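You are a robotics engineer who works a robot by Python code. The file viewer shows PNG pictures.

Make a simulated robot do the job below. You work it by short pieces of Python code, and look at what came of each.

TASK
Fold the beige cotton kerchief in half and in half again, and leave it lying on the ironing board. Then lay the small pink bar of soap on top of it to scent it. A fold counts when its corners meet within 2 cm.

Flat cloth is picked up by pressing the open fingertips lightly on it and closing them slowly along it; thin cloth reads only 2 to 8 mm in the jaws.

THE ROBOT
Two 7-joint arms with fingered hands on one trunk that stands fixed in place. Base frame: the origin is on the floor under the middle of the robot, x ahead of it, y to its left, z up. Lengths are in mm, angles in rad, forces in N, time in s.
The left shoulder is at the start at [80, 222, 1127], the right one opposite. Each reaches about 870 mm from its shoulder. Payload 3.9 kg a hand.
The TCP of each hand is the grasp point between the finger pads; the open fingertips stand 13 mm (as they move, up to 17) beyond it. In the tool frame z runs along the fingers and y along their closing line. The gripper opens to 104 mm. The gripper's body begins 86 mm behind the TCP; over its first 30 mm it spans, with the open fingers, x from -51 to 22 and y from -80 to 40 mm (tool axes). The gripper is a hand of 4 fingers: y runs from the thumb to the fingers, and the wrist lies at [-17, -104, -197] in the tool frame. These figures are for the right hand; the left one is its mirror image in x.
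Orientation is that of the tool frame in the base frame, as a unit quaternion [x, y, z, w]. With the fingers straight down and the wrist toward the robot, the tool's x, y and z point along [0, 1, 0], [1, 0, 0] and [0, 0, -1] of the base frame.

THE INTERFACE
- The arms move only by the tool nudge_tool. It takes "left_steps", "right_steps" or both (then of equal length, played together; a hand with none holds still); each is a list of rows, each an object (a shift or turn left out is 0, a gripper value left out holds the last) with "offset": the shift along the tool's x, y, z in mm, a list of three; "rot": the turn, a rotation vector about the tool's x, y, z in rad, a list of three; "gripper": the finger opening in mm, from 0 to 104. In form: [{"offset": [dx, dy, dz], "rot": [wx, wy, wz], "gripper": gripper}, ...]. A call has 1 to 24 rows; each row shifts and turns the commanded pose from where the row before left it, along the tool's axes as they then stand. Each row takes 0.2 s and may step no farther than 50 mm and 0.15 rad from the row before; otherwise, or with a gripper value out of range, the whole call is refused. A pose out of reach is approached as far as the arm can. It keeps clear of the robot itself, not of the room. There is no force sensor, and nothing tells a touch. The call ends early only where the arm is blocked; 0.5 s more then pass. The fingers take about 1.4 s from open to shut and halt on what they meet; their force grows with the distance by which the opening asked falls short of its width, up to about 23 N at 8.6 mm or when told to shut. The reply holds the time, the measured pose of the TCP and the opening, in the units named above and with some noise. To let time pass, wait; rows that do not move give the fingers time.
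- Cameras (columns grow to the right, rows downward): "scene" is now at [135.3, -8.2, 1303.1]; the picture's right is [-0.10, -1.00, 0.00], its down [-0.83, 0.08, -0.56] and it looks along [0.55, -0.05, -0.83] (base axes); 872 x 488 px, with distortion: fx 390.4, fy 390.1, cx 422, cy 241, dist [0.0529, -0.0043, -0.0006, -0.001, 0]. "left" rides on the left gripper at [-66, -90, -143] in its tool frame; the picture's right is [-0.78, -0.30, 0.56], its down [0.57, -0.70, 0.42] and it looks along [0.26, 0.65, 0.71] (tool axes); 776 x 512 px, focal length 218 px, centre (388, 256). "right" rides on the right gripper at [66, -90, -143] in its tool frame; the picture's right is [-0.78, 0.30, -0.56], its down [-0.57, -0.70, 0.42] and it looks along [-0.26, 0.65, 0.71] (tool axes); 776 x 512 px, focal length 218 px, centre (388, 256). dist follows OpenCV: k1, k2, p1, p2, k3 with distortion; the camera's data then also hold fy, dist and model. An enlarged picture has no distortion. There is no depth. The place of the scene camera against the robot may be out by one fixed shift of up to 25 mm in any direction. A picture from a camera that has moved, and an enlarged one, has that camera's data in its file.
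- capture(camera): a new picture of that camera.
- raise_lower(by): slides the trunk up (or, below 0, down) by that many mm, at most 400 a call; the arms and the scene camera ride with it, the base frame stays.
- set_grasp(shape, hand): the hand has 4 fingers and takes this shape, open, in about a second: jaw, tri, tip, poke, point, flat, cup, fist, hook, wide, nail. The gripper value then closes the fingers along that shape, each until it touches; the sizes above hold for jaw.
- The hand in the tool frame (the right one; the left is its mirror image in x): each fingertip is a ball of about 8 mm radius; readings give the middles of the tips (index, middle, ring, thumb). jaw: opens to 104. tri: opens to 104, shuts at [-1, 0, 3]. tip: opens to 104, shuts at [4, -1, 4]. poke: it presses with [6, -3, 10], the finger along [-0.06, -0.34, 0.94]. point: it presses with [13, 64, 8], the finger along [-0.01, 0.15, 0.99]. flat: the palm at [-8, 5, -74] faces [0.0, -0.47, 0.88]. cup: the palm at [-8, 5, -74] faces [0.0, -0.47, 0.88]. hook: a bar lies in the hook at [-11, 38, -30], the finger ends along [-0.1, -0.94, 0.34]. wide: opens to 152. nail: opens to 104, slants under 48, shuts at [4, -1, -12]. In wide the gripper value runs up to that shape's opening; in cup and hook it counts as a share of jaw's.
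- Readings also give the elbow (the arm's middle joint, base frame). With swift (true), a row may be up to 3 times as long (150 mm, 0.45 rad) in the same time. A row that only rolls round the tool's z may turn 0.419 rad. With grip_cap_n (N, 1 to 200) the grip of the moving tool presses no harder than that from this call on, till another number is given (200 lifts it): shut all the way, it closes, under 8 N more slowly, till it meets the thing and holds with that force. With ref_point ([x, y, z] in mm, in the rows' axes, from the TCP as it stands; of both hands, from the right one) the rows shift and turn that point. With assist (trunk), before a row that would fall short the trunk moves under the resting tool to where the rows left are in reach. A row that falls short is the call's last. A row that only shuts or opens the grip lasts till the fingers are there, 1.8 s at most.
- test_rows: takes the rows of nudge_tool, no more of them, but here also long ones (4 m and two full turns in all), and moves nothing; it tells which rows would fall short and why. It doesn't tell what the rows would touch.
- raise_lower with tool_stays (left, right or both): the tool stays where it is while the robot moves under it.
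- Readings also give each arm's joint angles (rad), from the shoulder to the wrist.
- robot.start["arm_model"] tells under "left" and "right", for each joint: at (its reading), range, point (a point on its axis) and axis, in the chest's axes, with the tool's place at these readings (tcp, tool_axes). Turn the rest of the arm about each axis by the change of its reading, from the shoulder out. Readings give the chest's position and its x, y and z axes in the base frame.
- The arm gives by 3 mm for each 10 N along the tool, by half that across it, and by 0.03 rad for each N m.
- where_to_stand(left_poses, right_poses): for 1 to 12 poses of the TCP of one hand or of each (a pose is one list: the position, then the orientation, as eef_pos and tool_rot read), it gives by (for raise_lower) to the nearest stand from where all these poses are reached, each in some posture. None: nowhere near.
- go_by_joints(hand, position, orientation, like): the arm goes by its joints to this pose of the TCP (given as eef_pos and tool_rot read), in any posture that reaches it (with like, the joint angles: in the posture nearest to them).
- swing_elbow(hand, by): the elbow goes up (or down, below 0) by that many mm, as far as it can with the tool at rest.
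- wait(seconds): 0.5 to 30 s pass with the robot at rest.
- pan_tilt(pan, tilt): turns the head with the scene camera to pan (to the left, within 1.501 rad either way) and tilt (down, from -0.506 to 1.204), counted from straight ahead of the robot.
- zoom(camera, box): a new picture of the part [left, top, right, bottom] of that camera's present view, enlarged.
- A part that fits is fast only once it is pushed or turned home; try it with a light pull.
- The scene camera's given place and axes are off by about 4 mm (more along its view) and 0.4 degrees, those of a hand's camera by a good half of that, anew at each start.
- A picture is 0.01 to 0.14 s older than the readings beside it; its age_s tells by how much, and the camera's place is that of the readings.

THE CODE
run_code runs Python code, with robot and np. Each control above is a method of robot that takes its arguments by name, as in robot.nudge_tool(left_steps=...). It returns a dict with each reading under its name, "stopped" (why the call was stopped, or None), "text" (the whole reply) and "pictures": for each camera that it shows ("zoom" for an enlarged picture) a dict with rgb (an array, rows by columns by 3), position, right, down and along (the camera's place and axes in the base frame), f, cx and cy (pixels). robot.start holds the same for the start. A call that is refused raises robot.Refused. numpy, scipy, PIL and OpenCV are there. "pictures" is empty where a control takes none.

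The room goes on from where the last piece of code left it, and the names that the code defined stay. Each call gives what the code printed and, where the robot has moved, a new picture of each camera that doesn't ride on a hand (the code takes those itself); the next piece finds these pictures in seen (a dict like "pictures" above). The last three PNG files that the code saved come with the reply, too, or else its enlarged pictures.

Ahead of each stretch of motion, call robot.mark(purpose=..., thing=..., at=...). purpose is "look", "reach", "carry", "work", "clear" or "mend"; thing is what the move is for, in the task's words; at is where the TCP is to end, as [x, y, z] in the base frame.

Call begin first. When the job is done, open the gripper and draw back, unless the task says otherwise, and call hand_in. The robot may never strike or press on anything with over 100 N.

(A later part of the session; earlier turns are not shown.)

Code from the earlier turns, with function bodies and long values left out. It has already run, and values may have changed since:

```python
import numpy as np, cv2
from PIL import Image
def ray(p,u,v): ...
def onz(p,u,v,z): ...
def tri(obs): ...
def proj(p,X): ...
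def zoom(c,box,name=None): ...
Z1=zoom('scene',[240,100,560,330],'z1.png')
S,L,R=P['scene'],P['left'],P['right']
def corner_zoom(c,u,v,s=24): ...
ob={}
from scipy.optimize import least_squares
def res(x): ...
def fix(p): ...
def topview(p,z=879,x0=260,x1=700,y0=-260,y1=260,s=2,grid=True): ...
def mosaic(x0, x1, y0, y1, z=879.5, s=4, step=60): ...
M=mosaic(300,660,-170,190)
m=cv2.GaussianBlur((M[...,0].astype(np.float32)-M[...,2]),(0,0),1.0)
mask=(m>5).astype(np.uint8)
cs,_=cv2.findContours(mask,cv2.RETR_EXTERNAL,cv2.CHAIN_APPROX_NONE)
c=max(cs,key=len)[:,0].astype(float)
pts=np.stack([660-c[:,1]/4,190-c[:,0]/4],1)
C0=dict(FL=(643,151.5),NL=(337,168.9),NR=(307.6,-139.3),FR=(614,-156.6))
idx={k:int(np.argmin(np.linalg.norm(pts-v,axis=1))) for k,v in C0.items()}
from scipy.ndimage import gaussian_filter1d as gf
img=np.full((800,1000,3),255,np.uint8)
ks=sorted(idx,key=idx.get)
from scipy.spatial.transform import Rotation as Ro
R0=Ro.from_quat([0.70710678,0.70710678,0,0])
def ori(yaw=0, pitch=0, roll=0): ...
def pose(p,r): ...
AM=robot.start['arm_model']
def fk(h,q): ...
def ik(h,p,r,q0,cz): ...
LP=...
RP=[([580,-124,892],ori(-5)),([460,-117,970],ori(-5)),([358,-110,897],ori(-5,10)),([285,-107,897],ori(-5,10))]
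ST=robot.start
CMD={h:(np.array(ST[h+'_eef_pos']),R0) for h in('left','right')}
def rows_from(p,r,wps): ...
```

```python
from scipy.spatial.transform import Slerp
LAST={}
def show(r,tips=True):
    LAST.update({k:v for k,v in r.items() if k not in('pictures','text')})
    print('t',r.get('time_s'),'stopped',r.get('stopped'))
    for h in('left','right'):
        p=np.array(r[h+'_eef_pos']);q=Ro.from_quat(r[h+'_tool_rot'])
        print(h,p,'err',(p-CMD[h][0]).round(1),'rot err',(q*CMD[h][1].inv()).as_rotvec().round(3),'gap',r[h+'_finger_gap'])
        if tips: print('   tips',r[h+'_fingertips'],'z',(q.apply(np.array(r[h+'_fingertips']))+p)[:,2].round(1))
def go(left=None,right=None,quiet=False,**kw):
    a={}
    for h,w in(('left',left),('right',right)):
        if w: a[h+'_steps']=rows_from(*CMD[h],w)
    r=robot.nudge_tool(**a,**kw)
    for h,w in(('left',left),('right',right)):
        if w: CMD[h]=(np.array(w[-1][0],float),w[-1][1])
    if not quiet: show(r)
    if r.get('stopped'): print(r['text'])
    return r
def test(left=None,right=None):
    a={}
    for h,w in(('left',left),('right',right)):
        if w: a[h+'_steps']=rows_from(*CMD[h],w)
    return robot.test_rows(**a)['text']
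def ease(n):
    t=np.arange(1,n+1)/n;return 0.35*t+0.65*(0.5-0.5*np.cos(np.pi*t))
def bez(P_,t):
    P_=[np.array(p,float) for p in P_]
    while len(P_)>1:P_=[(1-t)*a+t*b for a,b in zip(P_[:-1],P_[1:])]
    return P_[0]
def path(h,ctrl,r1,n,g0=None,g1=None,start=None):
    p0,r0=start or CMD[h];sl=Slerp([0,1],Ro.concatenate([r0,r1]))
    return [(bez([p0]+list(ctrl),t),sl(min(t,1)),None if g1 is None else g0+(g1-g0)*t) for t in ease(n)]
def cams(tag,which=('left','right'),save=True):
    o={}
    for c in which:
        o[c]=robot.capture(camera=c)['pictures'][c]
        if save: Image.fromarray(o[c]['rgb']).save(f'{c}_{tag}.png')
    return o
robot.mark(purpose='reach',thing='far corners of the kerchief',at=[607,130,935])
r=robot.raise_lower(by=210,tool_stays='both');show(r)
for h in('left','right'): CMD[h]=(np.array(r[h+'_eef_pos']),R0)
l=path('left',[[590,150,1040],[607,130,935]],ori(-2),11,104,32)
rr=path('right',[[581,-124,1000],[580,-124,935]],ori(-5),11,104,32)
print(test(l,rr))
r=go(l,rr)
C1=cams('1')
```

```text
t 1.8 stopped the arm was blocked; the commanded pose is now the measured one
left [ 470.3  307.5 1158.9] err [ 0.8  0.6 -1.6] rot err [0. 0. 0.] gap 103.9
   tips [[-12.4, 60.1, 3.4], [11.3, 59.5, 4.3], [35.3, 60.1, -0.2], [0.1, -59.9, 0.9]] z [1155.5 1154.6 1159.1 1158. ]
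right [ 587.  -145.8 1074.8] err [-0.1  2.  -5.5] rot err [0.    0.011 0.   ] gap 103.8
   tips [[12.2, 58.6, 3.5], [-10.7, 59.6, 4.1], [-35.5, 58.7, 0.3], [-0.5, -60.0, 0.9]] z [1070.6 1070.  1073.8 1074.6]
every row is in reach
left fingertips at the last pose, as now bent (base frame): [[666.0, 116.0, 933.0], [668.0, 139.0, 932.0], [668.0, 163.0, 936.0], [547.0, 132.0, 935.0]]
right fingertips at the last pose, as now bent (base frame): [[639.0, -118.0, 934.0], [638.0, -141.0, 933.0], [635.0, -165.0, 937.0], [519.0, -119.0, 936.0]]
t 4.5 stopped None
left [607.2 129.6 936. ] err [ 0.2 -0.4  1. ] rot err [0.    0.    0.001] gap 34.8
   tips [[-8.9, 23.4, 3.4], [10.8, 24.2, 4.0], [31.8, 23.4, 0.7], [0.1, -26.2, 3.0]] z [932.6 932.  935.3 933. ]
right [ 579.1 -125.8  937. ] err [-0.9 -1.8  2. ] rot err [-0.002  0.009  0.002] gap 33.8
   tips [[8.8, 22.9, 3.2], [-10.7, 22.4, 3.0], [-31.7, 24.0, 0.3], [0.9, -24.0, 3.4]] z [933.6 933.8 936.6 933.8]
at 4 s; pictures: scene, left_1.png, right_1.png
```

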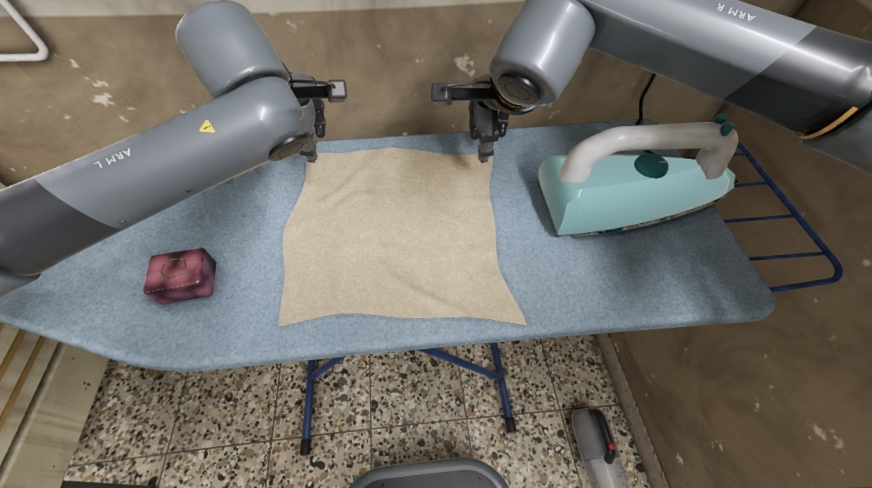

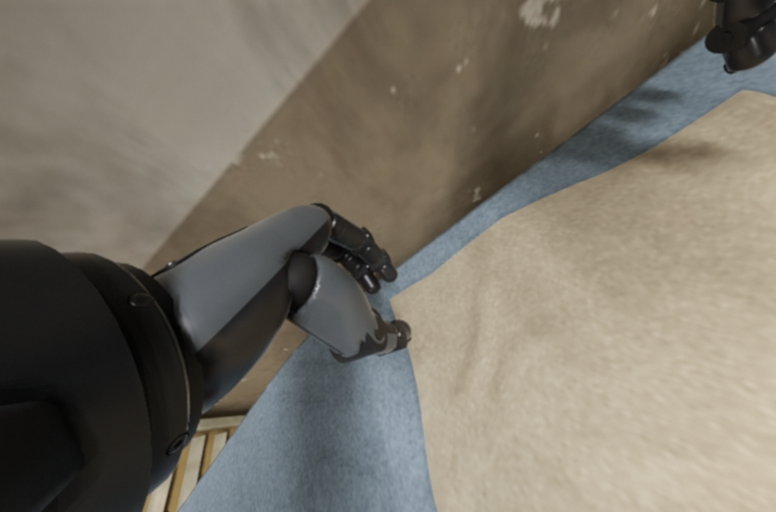

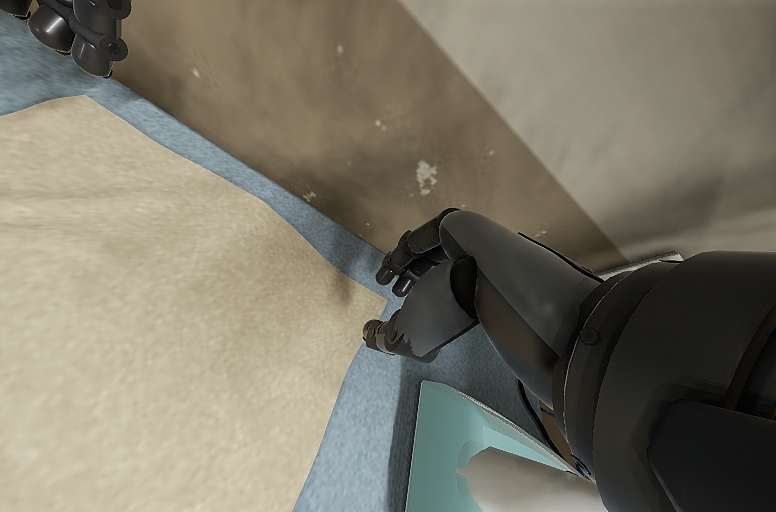

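```python
print(r['text'])
S1=fix(seen['scene']);print(S1['position'])
for nm,(u,v) in dict(NL=(279,325),NR=(527,324),iron1=(558,236)).items(): print(nm,onz(S1,u,v,879).round(1))
def tile(items,size=80,scale=4,name='t.png',box=42):
    tiles=[];out=[]
    for c,u,v in items:
        z=zoom(c,[max(0,u-box*1.5),max(0,v-box),min(u+box*1.5,872 if c=='scene' else 776),min(v+box,488 if c=='scene' else 512)])
        p=robot.capture(camera=c)['pictures'][c]
        o,d=ray(p,u,v);uu,vv=np.round(proj(z,o+300*d)[0]).astype(int)
        im=cv2.copyMakeBorder(z['rgb'],size,size,size,size,cv2.BORDER_CONSTANT)
        t=cv2.resize(im[vv+size//2:vv+size//2+size,uu+size//2:uu+size//2+size],(size*scale,size*scale),interpolation=cv2.INTER_CUBIC).copy()
        cv2.drawMarker(t,(size*scale//2+scale//2,)*2,(255,0,0),cv2.MARKER_CROSS,10,1)
        tiles.append(t);out.append((fix(z) if c=='scene' else z,uu,vv))
    Image.fromarray(np.hstack(tiles)).save(name);return out
T=tile([('left',391,299),('left',743,90),('right',86,95),('right',388,300)],scale=3)
zoom('left',[330,240,470,370],'z1.png');zoom('right',[320,240,460,370],'z2.png');
```

```text
time_s: 4.5
left_eef_pos: [607.2, 129.6, 936.0]
left_tool_rot: [0.719, 0.695, 0.0, 0.0]
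left_finger_gap: 34.8
left_shape: jaw
left_fingertips: [[-8.9, 23.4, 3.4], [10.8, 24.2, 4.0], [31.8, 23.4, 0.7], [0.1, -26.2, 3.0]]
left_joint angles: [0.815, 0.927, -0.883, 1.995, 0.651, -1.367, 1.089]
left_elbow: [278.4, 413.7, 1072.2]
right_eef_pos: [579.1, -125.8, 937.0]
right_tool_rot: [0.736, 0.676, -0.004, -0.002]
right_finger_gap: 33.8
right_shape: jaw
right_fingertips: [[8.8, 22.9, 3.2], [-10.7, 22.4, 3.0], [-31.7, 24.0, 0.3], [0.9, -24.0, 3.4]]
right_joint angles: [1.004, 1.042, -0.883, 1.84, -2.271, 1.36, -2.096]
right_elbow: [292.2, -421.1, 1129.4]
left joints allow a turn about the tool's z of: [3.665, -1.92]
right joints allow a turn about the tool's z of: [5.411, -0.698]
trunk travel left (down, up): [-623.0, 317.0]
chest position: [0.0, -0.4, 1170.6]
chest axes: [[1.0, 0.0, -0.0002], [0.0, 1.0, 0.0], [0.0002, 0.0, 1.0]]
head pan, tilt: [-0.098, 0.981]
[ 135.70795626    9.45679571 1345.72339683]
NL [338.7 168.6 879. ]
NR [ 309.3 -139.9  879. ]
iron1 [ 436.4 -217.4  879. ]
at 4 s; pictures: t.png, z1.png, z2.png
```

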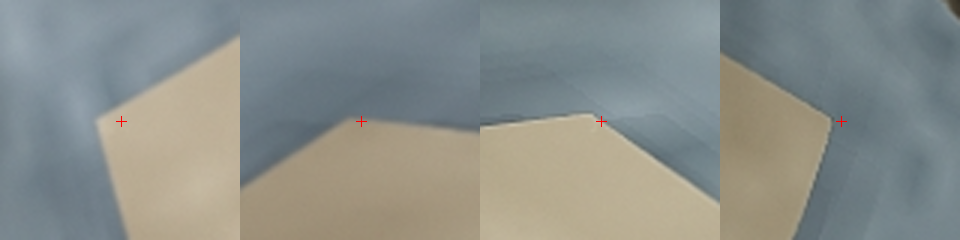

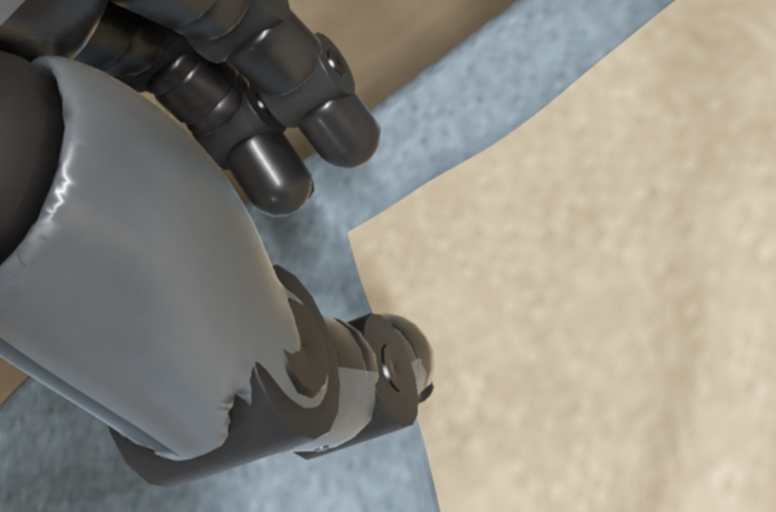

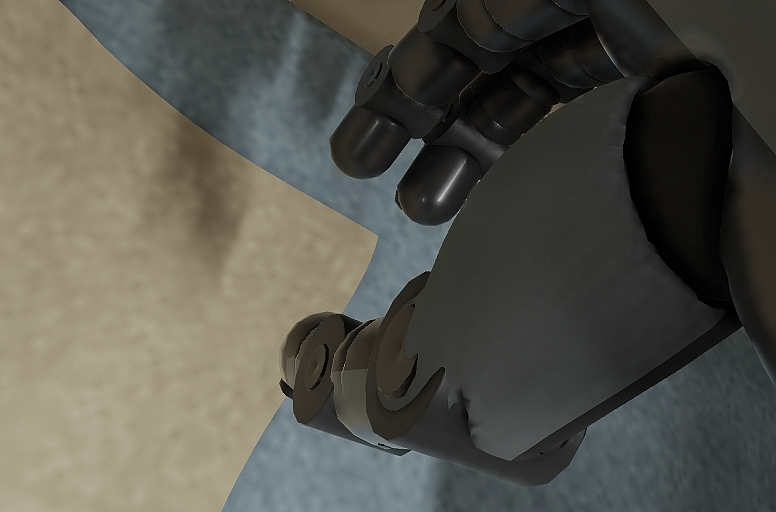

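```python
def view(p,yaw,pitch,f=300,W=700,H=500,g=0.6):
    Rr=Ro.from_euler('ZY',[yaw,-pitch],degrees=True).as_matrix()
    u,v=np.meshgrid(np.arange(W)-W/2,np.arange(H)-H/2)
    d=np.stack([np.ones_like(u),-u/f,-v/f],-1).reshape(-1,3)@Rr.T
    uv=proj(p,p['position']+100*d).astype(np.float32);uv[(d@p['along'])<0.02]=-10
    uv=uv.reshape(H,W,2);im=cv2.remap(p['rgb'],uv[...,0],uv[...,1],cv2.INTER_CUBIC)
    return (255*(im/255.)**g).astype(np.uint8)
Image.fromarray(np.hstack([view(L,25,0),view(R,-25,0)])).save('t.png')
for (u,v) in [(195,0),(113,135),(0,200)]:
    o,d=ray(L,u,v);print(d.round(3),(o+d*(742-o[0])/d[0]).round())
pts={('left','FL'):(97,121),('left','FR'):(350-240,117),('right','FL'):(594-480,113),('right','FR'):(833-720,121)}
ob1={k:(t[0],t[1]+(a-121)/3,t[2]+(b-121)/3) for (k,(a,b)),t in zip(pts.items(),T)}
for n in('FL','FR'):
    print(n,tri([ob1['left',n],ob1['right',n]]),tri([ob1['left',n],ob1['right',n],ob['left',n],ob['right',n]]))
```

```text
[0.975 0.158 0.157] [ 742.  300. 1362.]
[0.828 0.545 0.132] [ 742.  479. 1361.]
[0.658 0.729 0.188] [ 742.  643. 1407.]
FL (array([648.87017641, 159.71166372, 869.54668156]), [1.3815289548394747, 1.3815289548393095]) (array([643.08553777, 152.91997719, 878.08826644]), [3.0401594593953356, 1.9156440970495254, 1.4954115167504385, 1.5449197666585726])
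FR (array([ 615.84149114, -159.95697885,  875.19407127]), [1.3619708925333973, 1.3619708925333107]) (array([ 614.74294922, -157.31114953,  878.0883201 ]), [1.0265950868113929, 2.104678256322914, 1.2167691323136869, 0.6778912987845663])
at 4 s; pictures: t.png
```

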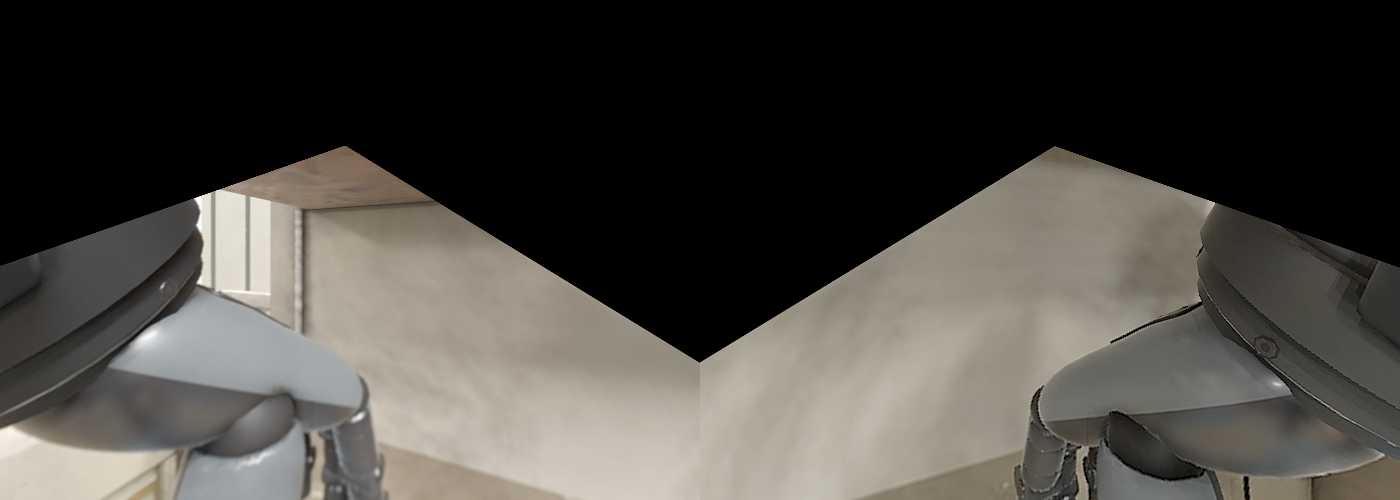

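```python
def ikpath(h,wps,q,cz,n=6):
    out=[]
    p0,r0=wps[0]
    for p1,r1 in wps[1:]:
        sl=Slerp([0,1],Ro.concatenate([r0,r1]))
        for t in np.arange(1,n+1)/n:
            q,e=ik(h,np.array(p0)*(1-t)+np.array(p1)*t,sl(t),q,cz)
        out.append((q,e,fk(h,q)[2][3]+[0,0,cz]));p0,r0=p1,r1
    return out
qr=np.array(LAST['right_joint angles'])
for cz in (1230,1280,1330):
  for yaw,pit,rol in [(-5,0,0),(10,0,0),(25,0,0),(-5,0,20),(-5,0,-20),(10,0,20),(10,0,-20),(-5,-15,0)]:
    o=ikpath('right',[([580,-124,935],ori(-5)),([460,-117,970],ori(yaw/2,pit/2,rol/2)),([358,-110,897],ori(yaw,pit,rol)),([300,-107,897],ori(yaw,pit,rol))],qr,cz,3)
    print(cz,(yaw,pit,rol),[(a[0][[3,4,5]].round(2).tolist(),round(a[1]),a[2].round().tolist()) for a in o[1:]])
```

```text
1230 (-5, 0, 0) [([2.46, -2.53, 1.36], 0, [312.0, -404.0, 1276.0]), ([2.46, -2.32, 0.69], 4, [167.0, 29.0, 1405.0])]
1230 (10, 0, 0) [([2.46, -2.65, 1.34], 9, [150.0, -468.0, 1093.0]), ([2.46, -2.48, 0.79], 22, [179.0, 31.0, 1392.0])]
1230 (25, 0, 0) [([2.46, -2.5, 1.07], 0, [153.0, -489.0, 1143.0]), ([2.46, -2.48, 1.19], 33, [35.0, -443.0, 1044.0])]
1230 (-5, 0, 20) [([2.46, -2.67, 1.14], 8, [-18.0, -390.0, 1007.0]), ([2.46, -2.53, 0.98], 37, [-123.0, -296.0, 1019.0])]
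1230 (-5, 0, -20) [([2.35, -2.69, 1.95], 0, [296.0, -390.0, 1129.0]), ([2.41, -2.49, 1.96], 0, [345.0, -344.0, 1185.0])]
1230 (10, 0, 20) [([2.45, -2.48, 0.71], 0, [147.0, -504.0, 1207.0]), ([2.46, -2.37, 1.02], 16, [-80.0, -374.0, 1028.0])]
1230 (10, 0, -20) [([2.44, -2.75, 1.75], 0, [278.0, -417.0, 1142.0]), ([2.46, -2.38, 1.62], 0, [371.0, -278.0, 1296.0])]
1230 (-5, -15, 0) [([2.33, -2.32, 1.47], 0, [236.0, -456.0, 1156.0]), ([2.46, -2.21, 1.13], 0, [318.0, -381.0, 1325.0])]
1280 (-5, 0, 0) [([2.41, -2.81, 1.45], 0, [237.0, -449.0, 1190.0]), ([2.46, -2.66, 1.47], 0, [358.0, -330.0, 1308.0])]
1280 (10, 0, 0) [([2.42, -2.79, 1.21], 0, [201.0, -471.0, 1193.0]), ([2.46, -2.68, 1.18], 0, [355.0, -145.0, 1402.0])]
1280 (25, 0, 0) [([2.39, -2.67, 0.95], 0, [190.0, -483.0, 1215.0]), ([2.46, -2.74, 1.07], 8, [-32.0, -406.0, 1076.0])]
1280 (-5, 0, 20) [([2.41, -2.81, 0.96], 0, [69.0, -475.0, 1135.0]), ([2.46, -2.76, 0.9], 4, [-146.0, -263.0, 1080.0])]
1280 (-5, 0, -20) [([2.26, -2.81, 1.87], 0, [286.0, -387.0, 1158.0]), ([2.34, -2.75, 1.96], 0, [312.0, -362.0, 1173.0])]
1280 (10, 0, 20) [([2.35, -2.64, 0.67], 0, [149.0, -498.0, 1223.0]), ([2.46, -2.68, 0.73], 0, [44.0, -492.0, 1174.0])]
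1280 (10, 0, -20) [([2.34, -2.81, 1.66], 0, [295.0, -402.0, 1198.0]), ([2.43, -2.81, 1.79], 0, [320.0, -372.0, 1204.0])]
1280 (-5, -15, 0) [([2.26, -2.45, 1.4], 0, [230.0, -451.0, 1183.0]), ([2.42, -2.55, 1.47], 0, [216.0, -457.0, 1176.0])]
1330 (-5, 0, 0) [([2.26, -2.81, 1.34], 0, [315.0, -395.0, 1291.0]), ([2.35, -2.81, 1.47], 0, [351.0, -339.0, 1305.0])]
1330 (10, 0, 0) [([2.25, -2.81, 1.06], 0, [375.0, -231.0, 1408.0]), ([2.35, -2.81, 1.26], 0, [379.0, -207.0, 1382.0])]
1330 (25, 0, 0) [([2.28, -2.81, 0.89], 0, [191.0, -474.0, 1238.0]), ([2.36, -2.81, 0.93], 4, [-39.0, -403.0, 1127.0])]
1330 (-5, 0, 20) [([2.24, -2.81, 0.87], 0, [-64.0, -334.0, 1095.0]), ([2.33, -2.81, 0.77], 0, [-135.0, -292.0, 1127.0])]
1330 (-5, 0, -20) [([2.13, -2.81, 1.75], 0, [304.0, -368.0, 1215.0]), ([2.22, -2.81, 1.86], 0, [314.0, -350.0, 1210.0])]
1330 (10, 0, 20) [([2.23, -2.78, 0.62], 0, [149.0, -489.0, 1240.0]), ([2.34, -2.81, 0.65], 0, [53.0, -485.0, 1206.0])]
1330 (10, 0, -20) [([2.2, -2.81, 1.56], 0, [328.0, -364.0, 1263.0]), ([2.28, -2.81, 1.69], 0, [343.0, -332.0, 1259.0])]
1330 (-5, -15, 0) [([2.16, -2.57, 1.32], 0, [223.0, -443.0, 1209.0]), ([2.31, -2.68, 1.39], 0, [206.0, -450.0, 1203.0])]
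at 4 s; pictures: none, as the robot has not moved
```

```python
robot.mark(purpose='reach',thing='far corners of the kerchief',at=[607,130,935])
r=robot.raise_lower(by=125,tool_stays='both');show(r);print(r['chest position'],r['right_elbow'],r['left_elbow'])
p=fix(robot.capture(camera='scene')['pictures']['scene']);Image.fromarray(p['rgb']).save('s.png');print(p['position'])
```

```text
t 6.9 stopped the arm was blocked; the commanded pose is now the measured one
left [606.8 130.6 935.6] err [-0.2  0.6  0.6] rot err [-0.001 -0.001  0.004] gap 30.7
   tips [[-9.8, 23.2, 4.7], [10.8, 24.2, 4.0], [31.8, 23.4, 0.7], [0.4, -25.4, 3.2]] z [930.9 931.6 934.9 932.4]
right [ 576.3 -120.2  935.5] err [-3.7  3.8  0.5] rot err [-0.005  0.017  0.007] gap 33.7
   tips [[8.7, 24.0, 4.2], [-10.4, 23.2, 4.3], [-31.7, 24.0, 0.3], [-0.1, -25.2, 3.1]] z [930.8 930.9 935.  932.8]
[-0.7, 2.2, 1286.7] [284.8, -410.1, 1195.5] [257.1, 401.7, 1146.5]
[ 134.70795626   11.85679571 1461.82339683]
at 7 s; pictures: scene, s.png
```

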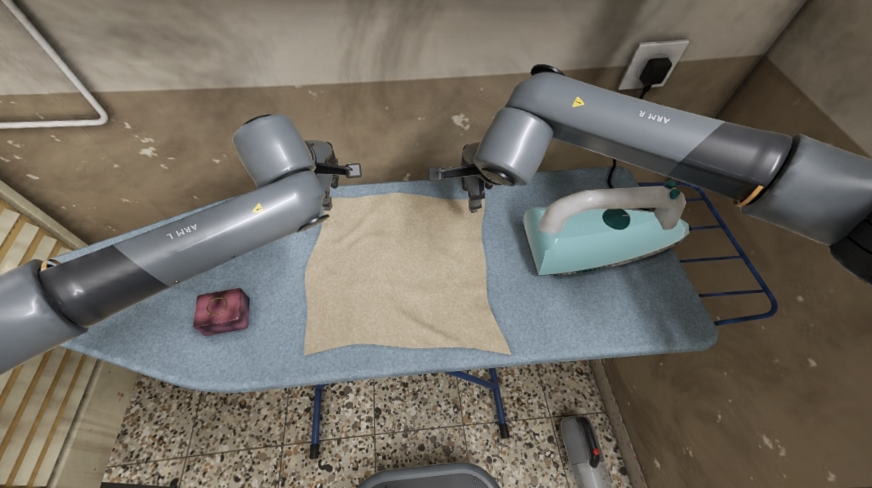

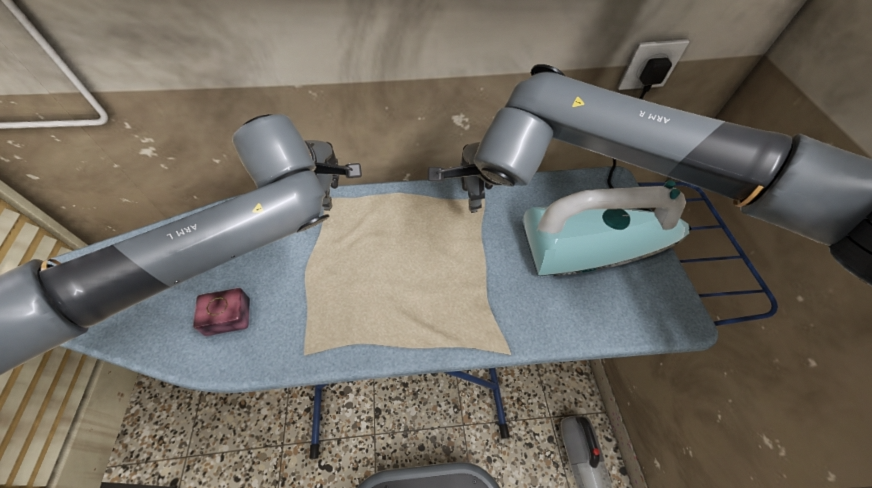

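```python
for h in('left','right'): CMD[h]=(np.array(r[h+'_eef_pos']),Ro.from_quat(r[h+'_tool_rot']))
robot.mark(purpose='look',thing='wall cabinet above the ironing board',at=[607,130,935])
r=robot.pan_tilt(pan=-0.098,tilt=0.83);show(r)
```

```text
t 8.0 stopped None
left [606.9 132.3 935.4] err [ 0.1  1.7 -0.2] rot err [ 0.     0.003 -0.003] gap 30.7
   tips [[-9.8, 23.2, 4.7], [10.8, 24.2, 4.0], [31.8, 23.4, 0.7], [0.4, -25.4, 3.2]] z [930.7 931.4 934.6 932.2]
right [ 577.9 -119.9  935.3] err [ 1.6  0.3 -0.2] rot err [ 0.001  0.001 -0.   ] gap 33.7
   tips [[8.7, 24.0, 4.2], [-10.4, 23.2, 4.3], [-31.7, 24.0, 0.3], [-0.1, -25.2, 3.1]] z [930.6 930.6 934.7 932.7]
at 8 s; pictures: scene
```

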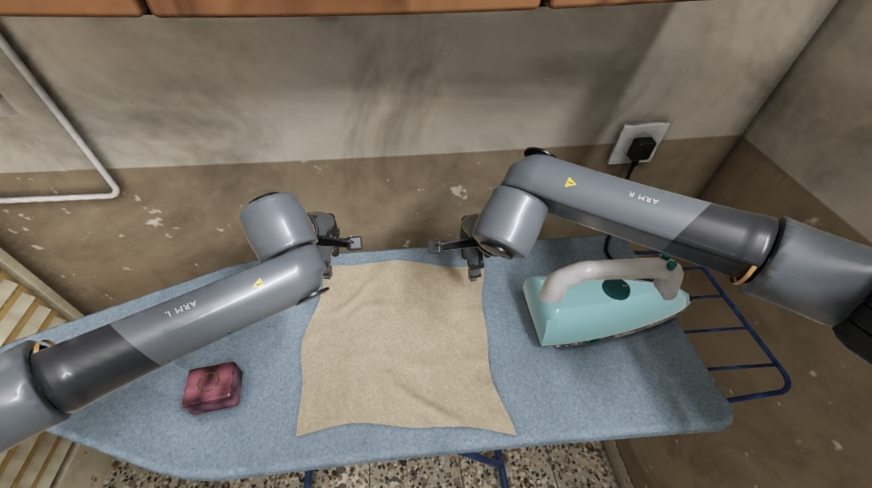

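```python
S2=fix(seen['scene']);print(S2['position'])
for u,v in[(150,17),(400,13),(545,8)]: print('cabinet',onz(S2,u,v,1362).round())
for nm,(u,v) in dict(NL=(296,436),NR=(516,435)).items(): print(nm,onz(S2,u,v,879).round(1))
print(r['chest position'])
# dense height check: match top views of several cameras round each far corner
C2=cams('2',save=False)
ZL=zoom('left',[380,230,560,400]);ZR=zoom('right',[220,230,400,400])
def hp(im):
    g=im.astype(np.float32).mean(2);return cv2.GaussianBlur(g,(0,0),1.5)-cv2.GaussianBlur(g,(0,0),10)
def shift(pa,pb,box,z=879,s=2):
    a=hp(topview(pa,z,*box,s,False));b=hp(topview(pb,z,*box,s,False));m=16
    c=cv2.matchTemplate(a,b[m:-m,m:-m],cv2.TM_CCOEFF_NORMED);i,j=np.unravel_index(c.argmax(),c.shape)
    return (-(i-m)/s,-(j-m)/s,round(float(c.max()),2))
for nm,box,pp in[('L',(545,625,30,110),ZL),('R',(520,600,-100,-30),ZR)]:
    X=np.array([(box[0]+box[1])/2,(box[2]+box[3])/2,879.])
    for n2,p2 in [('L0',L),('R0',R),('L2',C2['left']),('R2',C2['right']),('S0',fix(Z1))]:
        print(nm,n2,shift(pp,p2,box),((X-pp['position'])[:2]/(pp['position'][2]-879)).round(2),((X-p2['position'])[:2]/(p2['position'][2]-879)).round(2))
Image.fromarray(np.hstack([topview(C2['left'],879,520,680,40,200,3),topview(C2['right'],879,520,680,-200,-40,3)])).save('t.png')
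```

```text
[ 146.90795626   12.25679571 1474.62339683]
cabinet [ 497.  184. 1362.]
cabinet [ 500.   -5. 1362.]
cabinet [ 498. -124. 1362.]
NL [336.8 169.  879. ]
NR [ 307.4 -138.4  879. ]
[-0.1, 3.2, 1285.7]
L L0 (np.float64(-2.5), np.float64(2.0), 0.89) [0.36 0.  ] [ 0.48 -0.4 ]
L R0 (np.float64(0.5), np.float64(2.5), 0.91) [0.36 0.  ] [0.25 0.43]
L L2 (np.float64(-0.5), np.float64(0.0), 0.98) [0.36 0.  ] [0.36 0.  ]
L R2 (np.float64(1.0), np.float64(4.5), 0.91) [0.36 0.  ] [0.45 0.58]
L S0 (np.float64(-0.5), np.float64(2.0), 0.9) [0.36 0.  ] [1.07 0.14]
R L0 (np.float64(-3.0), np.float64(-2.5), 0.83) [ 0.32 -0.09] [ 0.43 -0.72]
R R0 (np.float64(-1.0), np.float64(-2.0), 0.88) [ 0.32 -0.09] [0.18 0.04]
R L2 (np.float64(-0.5), np.float64(-3.5), 0.14) [ 0.32 -0.09] [ 0.24 -0.68]
R R2 (np.float64(0.0), np.float64(-0.5), 0.95) [ 0.32 -0.09] [ 0.32 -0.09]
R S0 (np.float64(-1.0), np.float64(-2.5), 0.86) [ 0.32 -0.09] [ 1.01 -0.18]
at 8 s; pictures: t.png
```

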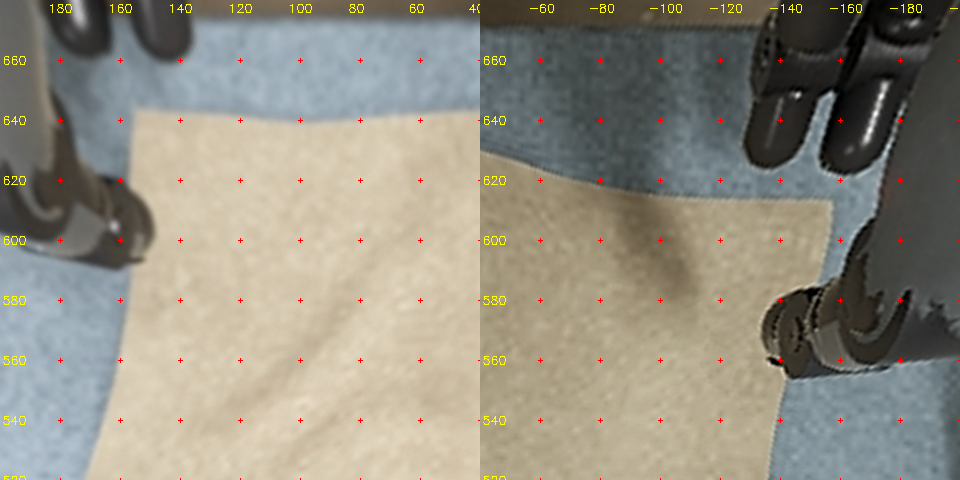

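```python
robot.mark(purpose='reach',thing='far corners of the kerchief',at=[608,131,891])
l=path('left',[[608,131,910],[608,131,891]],ori(-2,1),6)
rr=path('right',[[580,-125,910],[580,-125,891]],ori(-5,1),6)
r=go(l,rr)
ZL=zoom('left',[340,250,460,370],'z1.png');ZR=zoom('right',[320,250,440,370],'z2.png')
```

```text
t 9.6 stopped None
left [607.8 130.4 893.4] err [-0.2 -0.6  2.4] rot err [ 0.007 -0.004  0.001] gap 31.3
   tips [[-9.8, 23.2, 4.7], [10.8, 24.2, 4.0], [31.8, 23.4, 0.7], [-0.2, -24.3, 3.9]] z [889.1 890.  893.4 889. ]
right [ 580.  -127.7  893.7] err [ 0.  -2.7  2.7] rot err [0.006 0.    0.001] gap 33.9
   tips [[8.7, 24.0, 4.2], [-10.4, 23.2, 4.3], [-31.7, 24.0, 0.3], [-1.0, -24.4, 2.1]] z [890.  889.7 893.6 891.2]
at 10 s; pictures: scene, z1.png, z2.png
```

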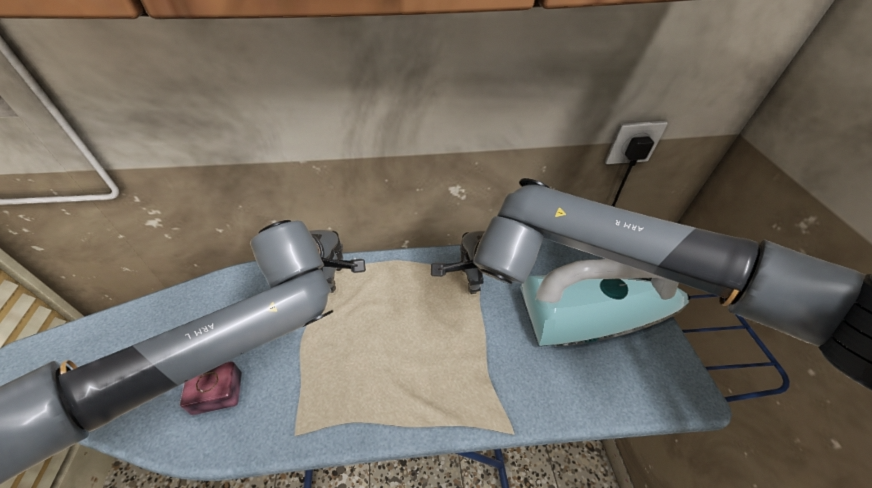

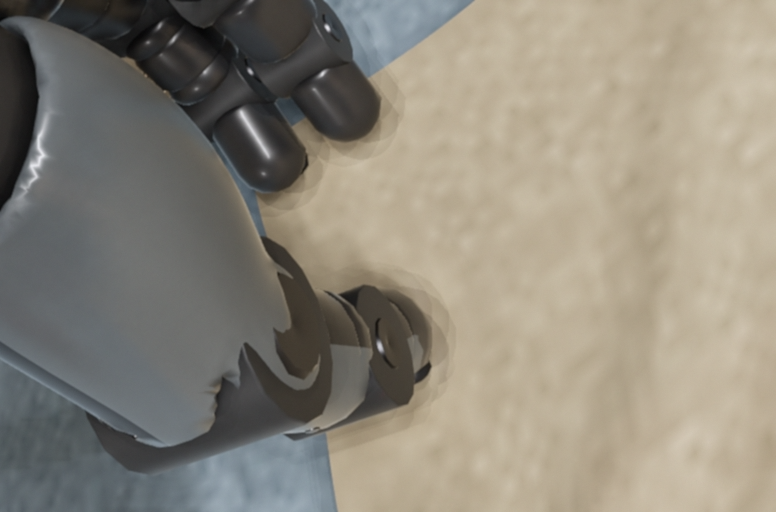

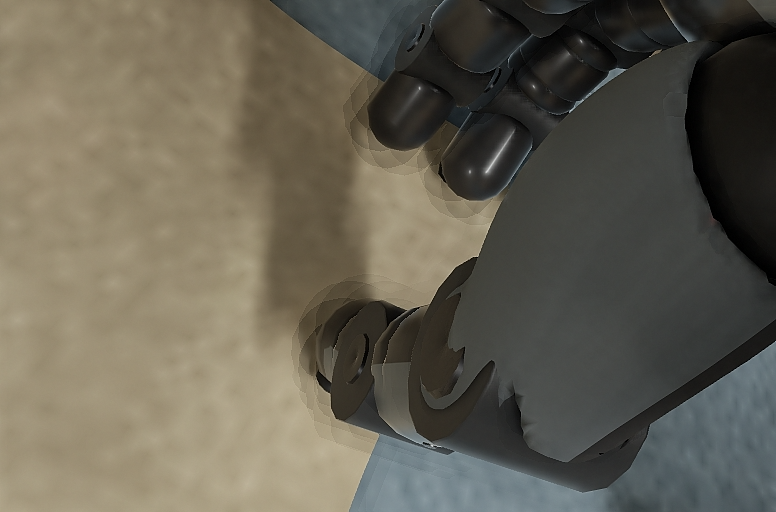

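```python
for i in range(3):
    q=robot.capture(camera='left')
    print({k:v for k,v in q.items() if 'eef' in k or 'time' in k or 'chest p' in k})
C3=cams('3',save=False)
def fit_height(pn,pref,box,z0=879,s=3):
    # affine fit of the near top view to the reference one: the scale gives the height
    a=hp(topview(pref,z0,*box,s,False));best=[]
    for z in np.arange(872,888,1.):
        b=hp(topview(pn,z,*box,s,False));m=24
        c=cv2.matchTemplate(a,b[m:-m,m:-m],cv2.TM_CCOEFF_NORMED);i,j=np.unravel_index(c.argmax(),c.shape)
        best.append((z,round(float(c.max()),3),round(-(i-m)/s,1),round(-(j-m)/s,1)))
    return best
print(fit_height(C3['left'],fix(Z1),(420,620,-20,100)))
print(fit_height(C3['right'],fix(Z1),(420,600,-90,40)))
```

```text
{}
{}
{}
[(np.float64(872.0), 0.047, np.float64(1.0), np.float64(0.0)), (np.float64(873.0), 0.054, np.float64(0.7), np.float64(0.0)), (np.float64(874.0), 0.062, np.float64(0.3), np.float64(-0.3)), (np.float64(875.0), 0.073, np.float64(0.0), np.float64(-0.7)), (np.float64(876.0), 0.089, np.float64(-0.3), np.float64(-0.7)), (np.float64(877.0), 0.109, np.float64(-0.3), np.float64(-1.0)), (np.float64(878.0), 0.131, np.float64(-0.3), np.float64(-1.0)), (np.float64(879.0), 0.151, np.float64(-0.3), np.float64(-1.3)), (np.float64(880.0), 0.167, np.float64(-0.3), np.float64(-1.3)), (np.float64(881.0), 0.175, np.float64(0.0), np.float64(-1.7)), (np.float64(882.0), 0.177, np.float64(0.0), np.float64(-1.7)), (np.float64(883.0), 0.171, np.float64(0.3), np.float64(-1.7)), (np.float64(884.0), 0.159, np.float64(0.7), np.float64(-2.0)), (np.float64(885.0), 0.138, np.float64(1.0), np.float64(-2.3)), (np.float64(886.0), 0.115, np.float64(1.0), np.float64(-2.3)), (np.float64(887.0), 0.089, np.float64(1.0), np.float64(-2.3))]
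[(np.float64(872.0), 0.052, np.float64(-2.3), np.float64(-0.3)), (np.float64(873.0), 0.066, np.float64(-1.0), np.float64(0.7)), (np.float64(874.0), 0.09, np.float64(-0.7), np.float64(1.3)), (np.float64(875.0), 0.118, np.float64(-0.7), np.float64(1.7)), (np.float64(876.0), 0.147, np.float64(-0.7), np.float64(1.7)), (np.float64(877.0), 0.174, np.float64(-0.7), np.float64(2.0)), (np.float64(878.0), 0.196, np.float64(-0.3), np.float64(2.3)), (np.float64(879.0), 0.21, np.float64(-0.3), np.float64(2.3)), (np.float64(880.0), 0.213, np.float64(0.0), np.float64(2.7)), (np.float64(881.0), 0.204, np.float64(0.0), np.float64(3.0)), (np.float64(882.0), 0.188, np.float64(0.3), np.float64(3.0)), (np.float64(883.0), 0.165, np.float64(0.7), np.float64(3.3)), (np.float64(884.0), 0.136, np.float64(0.7), np.float64(3.3)), (np.float64(885.0), 0.11, np.float64(1.0), np.float64(3.7)), (np.float64(886.0), 0.086, np.float64(1.7), np.float64(3.7)), (np.float64(887.0), 0.068, np.float64(2.0), np.float64(3.7))]
at 10 s; pictures: none, as the robot has not moved
```

```python
r=robot.wait(seconds=0.5);show(r);print(r['chest position'])
```

```text
t 10.1 stopped None
left [608.  130.6 893.3] err [ 0.  -0.4  2.3] rot err [ 0.007 -0.004  0.001] gap 32.4
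   tips [[-9.8, 23.2, 4.7], [10.8, 24.2, 4.0], [31.8, 23.4, 0.7], [-0.2, -24.3, 3.9]] z [889.  889.9 893.3 888.9]
right [ 578.8 -127.2  892.3] err [-1.2 -2.2  1.3] rot err [0.009 0.003 0.001] gap 30.5
   tips [[9.1, 21.1, 4.1], [-11.0, 22.6, 3.7], [-31.0, 19.0, -0.2], [-1.5, -22.9, 3.5]] z [888.6 888.8 892.5 888.5]
[-1.3, 1.0, 1285.1]
at 10 s; pictures: scene
```

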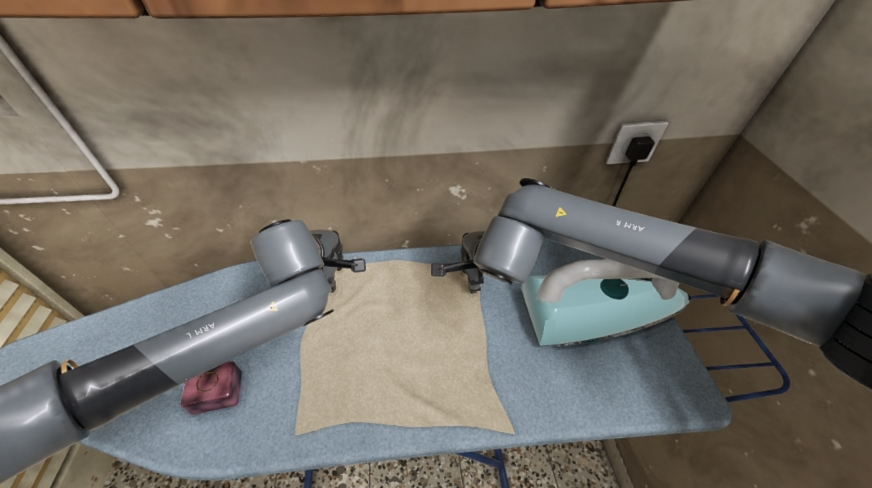

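```python
robot.mark(purpose='work',thing='pinch the far corners of the kerchief',at=[608,131,891])
gs=[28,24,20,16,12,8,4,0]
l=[(CMD['left'][0],CMD['left'][1],g) for g in gs]
rr=[(CMD['right'][0]+[0,0,-0.5*min(1,(i+1)/2)],CMD['right'][1],g) for i,g in enumerate(gs)]
r=go(l,rr,grip_cap_n=14)
ZL=zoom('left',[330,230,490,390],'z1.png');ZR=zoom('right',[290,230,450,390],'z2.png');zoom('scene',[270,230,550,450],'z3.png');
```

```text
t 13.2 stopped None
left [608.7 131.  891.5] err [0.7 0.  0.5] rot err [ 0.004 -0.004  0.002] gap 8.4
   tips [[-7.4, 8.4, 3.1], [11.2, 10.2, 1.9], [29.9, 7.6, 0.1], [-0.2, -2.3, -0.3]] z [888.5 889.9 891.7 891.8]
right [ 580.8 -126.9  891.2] err [ 0.8 -1.9  0.7] rot err [ 0.005 -0.001  0.001] gap 5.2
   tips [[8.5, 9.1, 2.8], [-11.1, 7.8, 2.6], [-29.7, 5.1, -0.6], [-0.2, -2.8, 0.0]] z [888.6 888.7 891.7 891.1]
at 13 s; pictures: scene, z1.png, z2.png, z3.png
```

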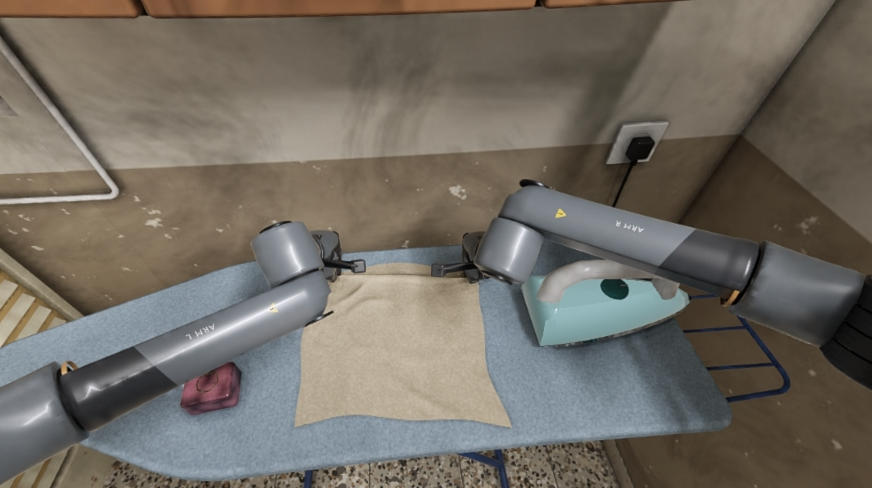

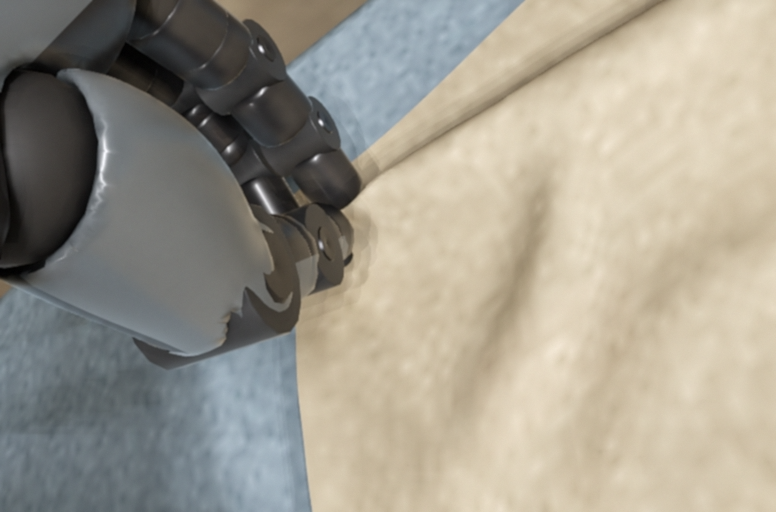

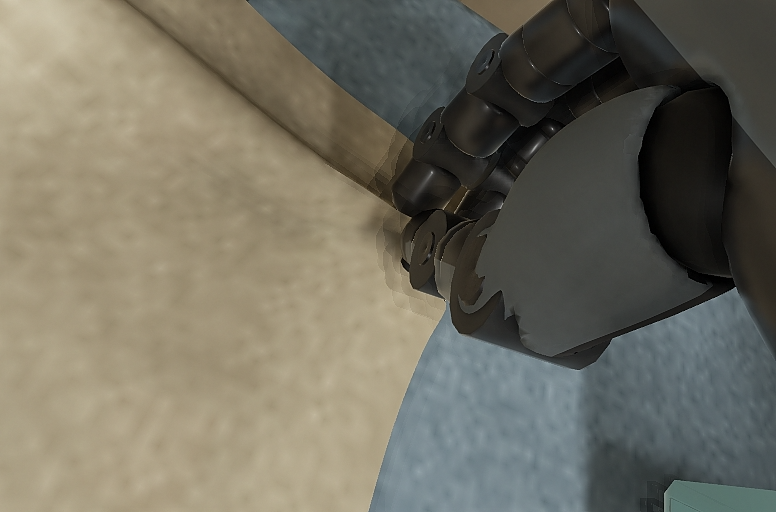

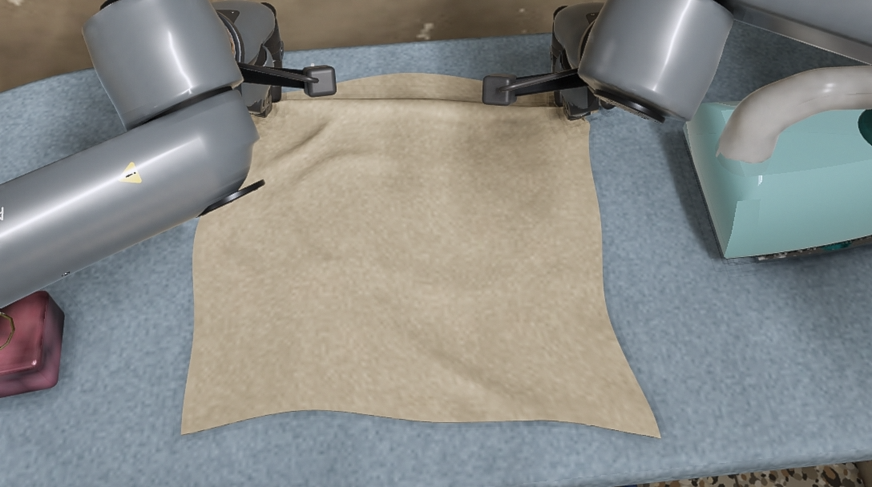

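```python
def scene_corners(box,z=880):
    return fix(zoom('scene',box))
Zs=fix(zoom('scene',[270,230,550,450]))
for nm,(u,v) in dict(NL=(181,434),NR=(661,438)).items(): print(nm,onz(Zs,u,v,879.5).round(1))
print(onz(Zs,420,99,879).round(),onz(Zs,420,73,879).round(),onz(Zs,420,99,895).round())
robot.mark(purpose='work',thing='first fold of the kerchief',at=[490,138,975])
def arc(p0,p1,H,ths):
    p0=np.array(p0,float);p1=np.array(p1,float);out=[]
    for th in ths:
        t=(1-np.cos(th))/2;p=p0+(p1-p0)*t;p[2]+=H*np.sin(th);out.append(p)
    return out
ths=np.radians([5,14,26,40,55,70,83,93,99])
pl=arc(CMD['left'][0],[398,146,895],78,ths);pr=arc(CMD['right'][0],[368,-110,895],78,ths)
l=[(p,ori(-2-2*i/8,1)) for i,p in enumerate(pl)];rr=[(p,ori(-5,1)) for p in pr]
print(np.round(pl),np.round(pr),test(l,rr))
r=go(l,rr)
C4=cams('4');zoom('scene',[250,230,570,460],'z3.png');
```

```text
NL [349.3 170.7 879.5]
NR [ 316.6 -137.1  879.5]
[606.  -1. 879.] [635.  -3. 879.] [594.  -0. 895.]
[[608. 131. 898.]
 [605. 131. 910.]
 [597. 132. 925.]
 [583. 133. 942.]
 [563. 134. 956.]
 [539. 136. 966.]
 [516. 138. 970.]
 [498. 139. 971.]
 [487. 140. 970.]] [[ 580. -125.  897.]
 [ 577. -125.  909.]
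 [ 569. -124.  925.]
 [ 555. -123.  941.]
 [ 535. -122.  955.]
 [ 510. -120.  965.]
 [ 487. -118.  970.]
 [ 468. -117.  971.]
 [ 457. -116.  970.]] every row is in reach
left fingertips at the last pose, as now bent (base frame): [[495.0, 131.0, 968.0], [497.0, 150.0, 969.0], [496.0, 169.0, 971.0], [483.0, 139.0, 970.0]]
right fingertips at the last pose, as now bent (base frame): [[468.0, -111.0, 967.0], [465.0, -130.0, 966.0], [462.0, -149.0, 969.0], [455.0, -118.0, 969.0]]
t 15.4 stopped stopped in row 5 (right hand): the arm was blocked; the commanded pose is now the measured one
left [591.9 126.9 927. ] err [105.3 -12.8 -43.4] rot err [ 0.009 -0.003  0.022] gap 2.9
   tips [[-7.2, 7.8, 4.0], [11.1, 8.5, 3.0], [30.0, 3.9, 0.5], [0.1, -2.9, 1.0]] z [923.1 924.3 926.8 925.9]
right [ 562.6 -125.1  922.1] err [105.2  -8.8 -48. ] rot err [0.017 0.012 0.004] gap 0.1
   tips [[7.3, 6.4, 3.4], [-10.8, 5.5, 2.2], [-29.6, 1.3, -0.9], [0.7, -0.5, -0.2]] z [918.8 919.8 922.5 922.3]
time_s: 15.4
left_eef_pos: [591.9, 126.9, 927.0]
left_tool_rot: [0.724, 0.69, 0.01, 0.004]
left_finger_gap: 2.9
left_shape: jaw
left_fingertips: [[-7.2, 7.8, 4.0], [11.1, 8.5, 3.0], [30.0, 3.9, 0.5], [0.1, -2.9, 1.0]]
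left_joint angles: [0.641, 0.867, -1.031, 1.88, 0.379, -1.141, 1.166]
left_elbow: [248.7, 406.2, 1140.8]
right_eef_pos: [562.6, -125.1, 922.1]
right_tool_rot: [0.736, 0.677, 0.007, -0.004]
right_finger_gap: 0.1
right_shape: jaw
right_fingertips: [[7.3, 6.4, 3.4], [-10.8, 5.5, 2.2], [-29.6, 1.3, -0.9], [0.7, -0.5, -0.2]]
right_joint angles: [0.768, 0.93, -0.939, 1.791, -2.552, 1.19, -2.023]
right_elbow: [266.6, -414.9, 1175.9]
left joints allow a turn about the tool's z of: [3.665, -2.094]
right joints allow a turn about the tool's z of: [5.585, -0.698]
trunk travel left (down, up): [-738.0, 202.0]
chest position: [-0.0, -3.3, 1285.5]
chest axes: [[1.0, -0.003, 0.0008], [0.003, 1.0, 0.0019], [-0.0008, -0.0019, 1.0]]
head pan, tilt: [-0.098, 0.831]
stopped in row 5 (right hand): the arm was blocked; the commanded pose is now the measured one
at 16 s; pictures: scene, left_4.png, right_4.png, z3.png
```

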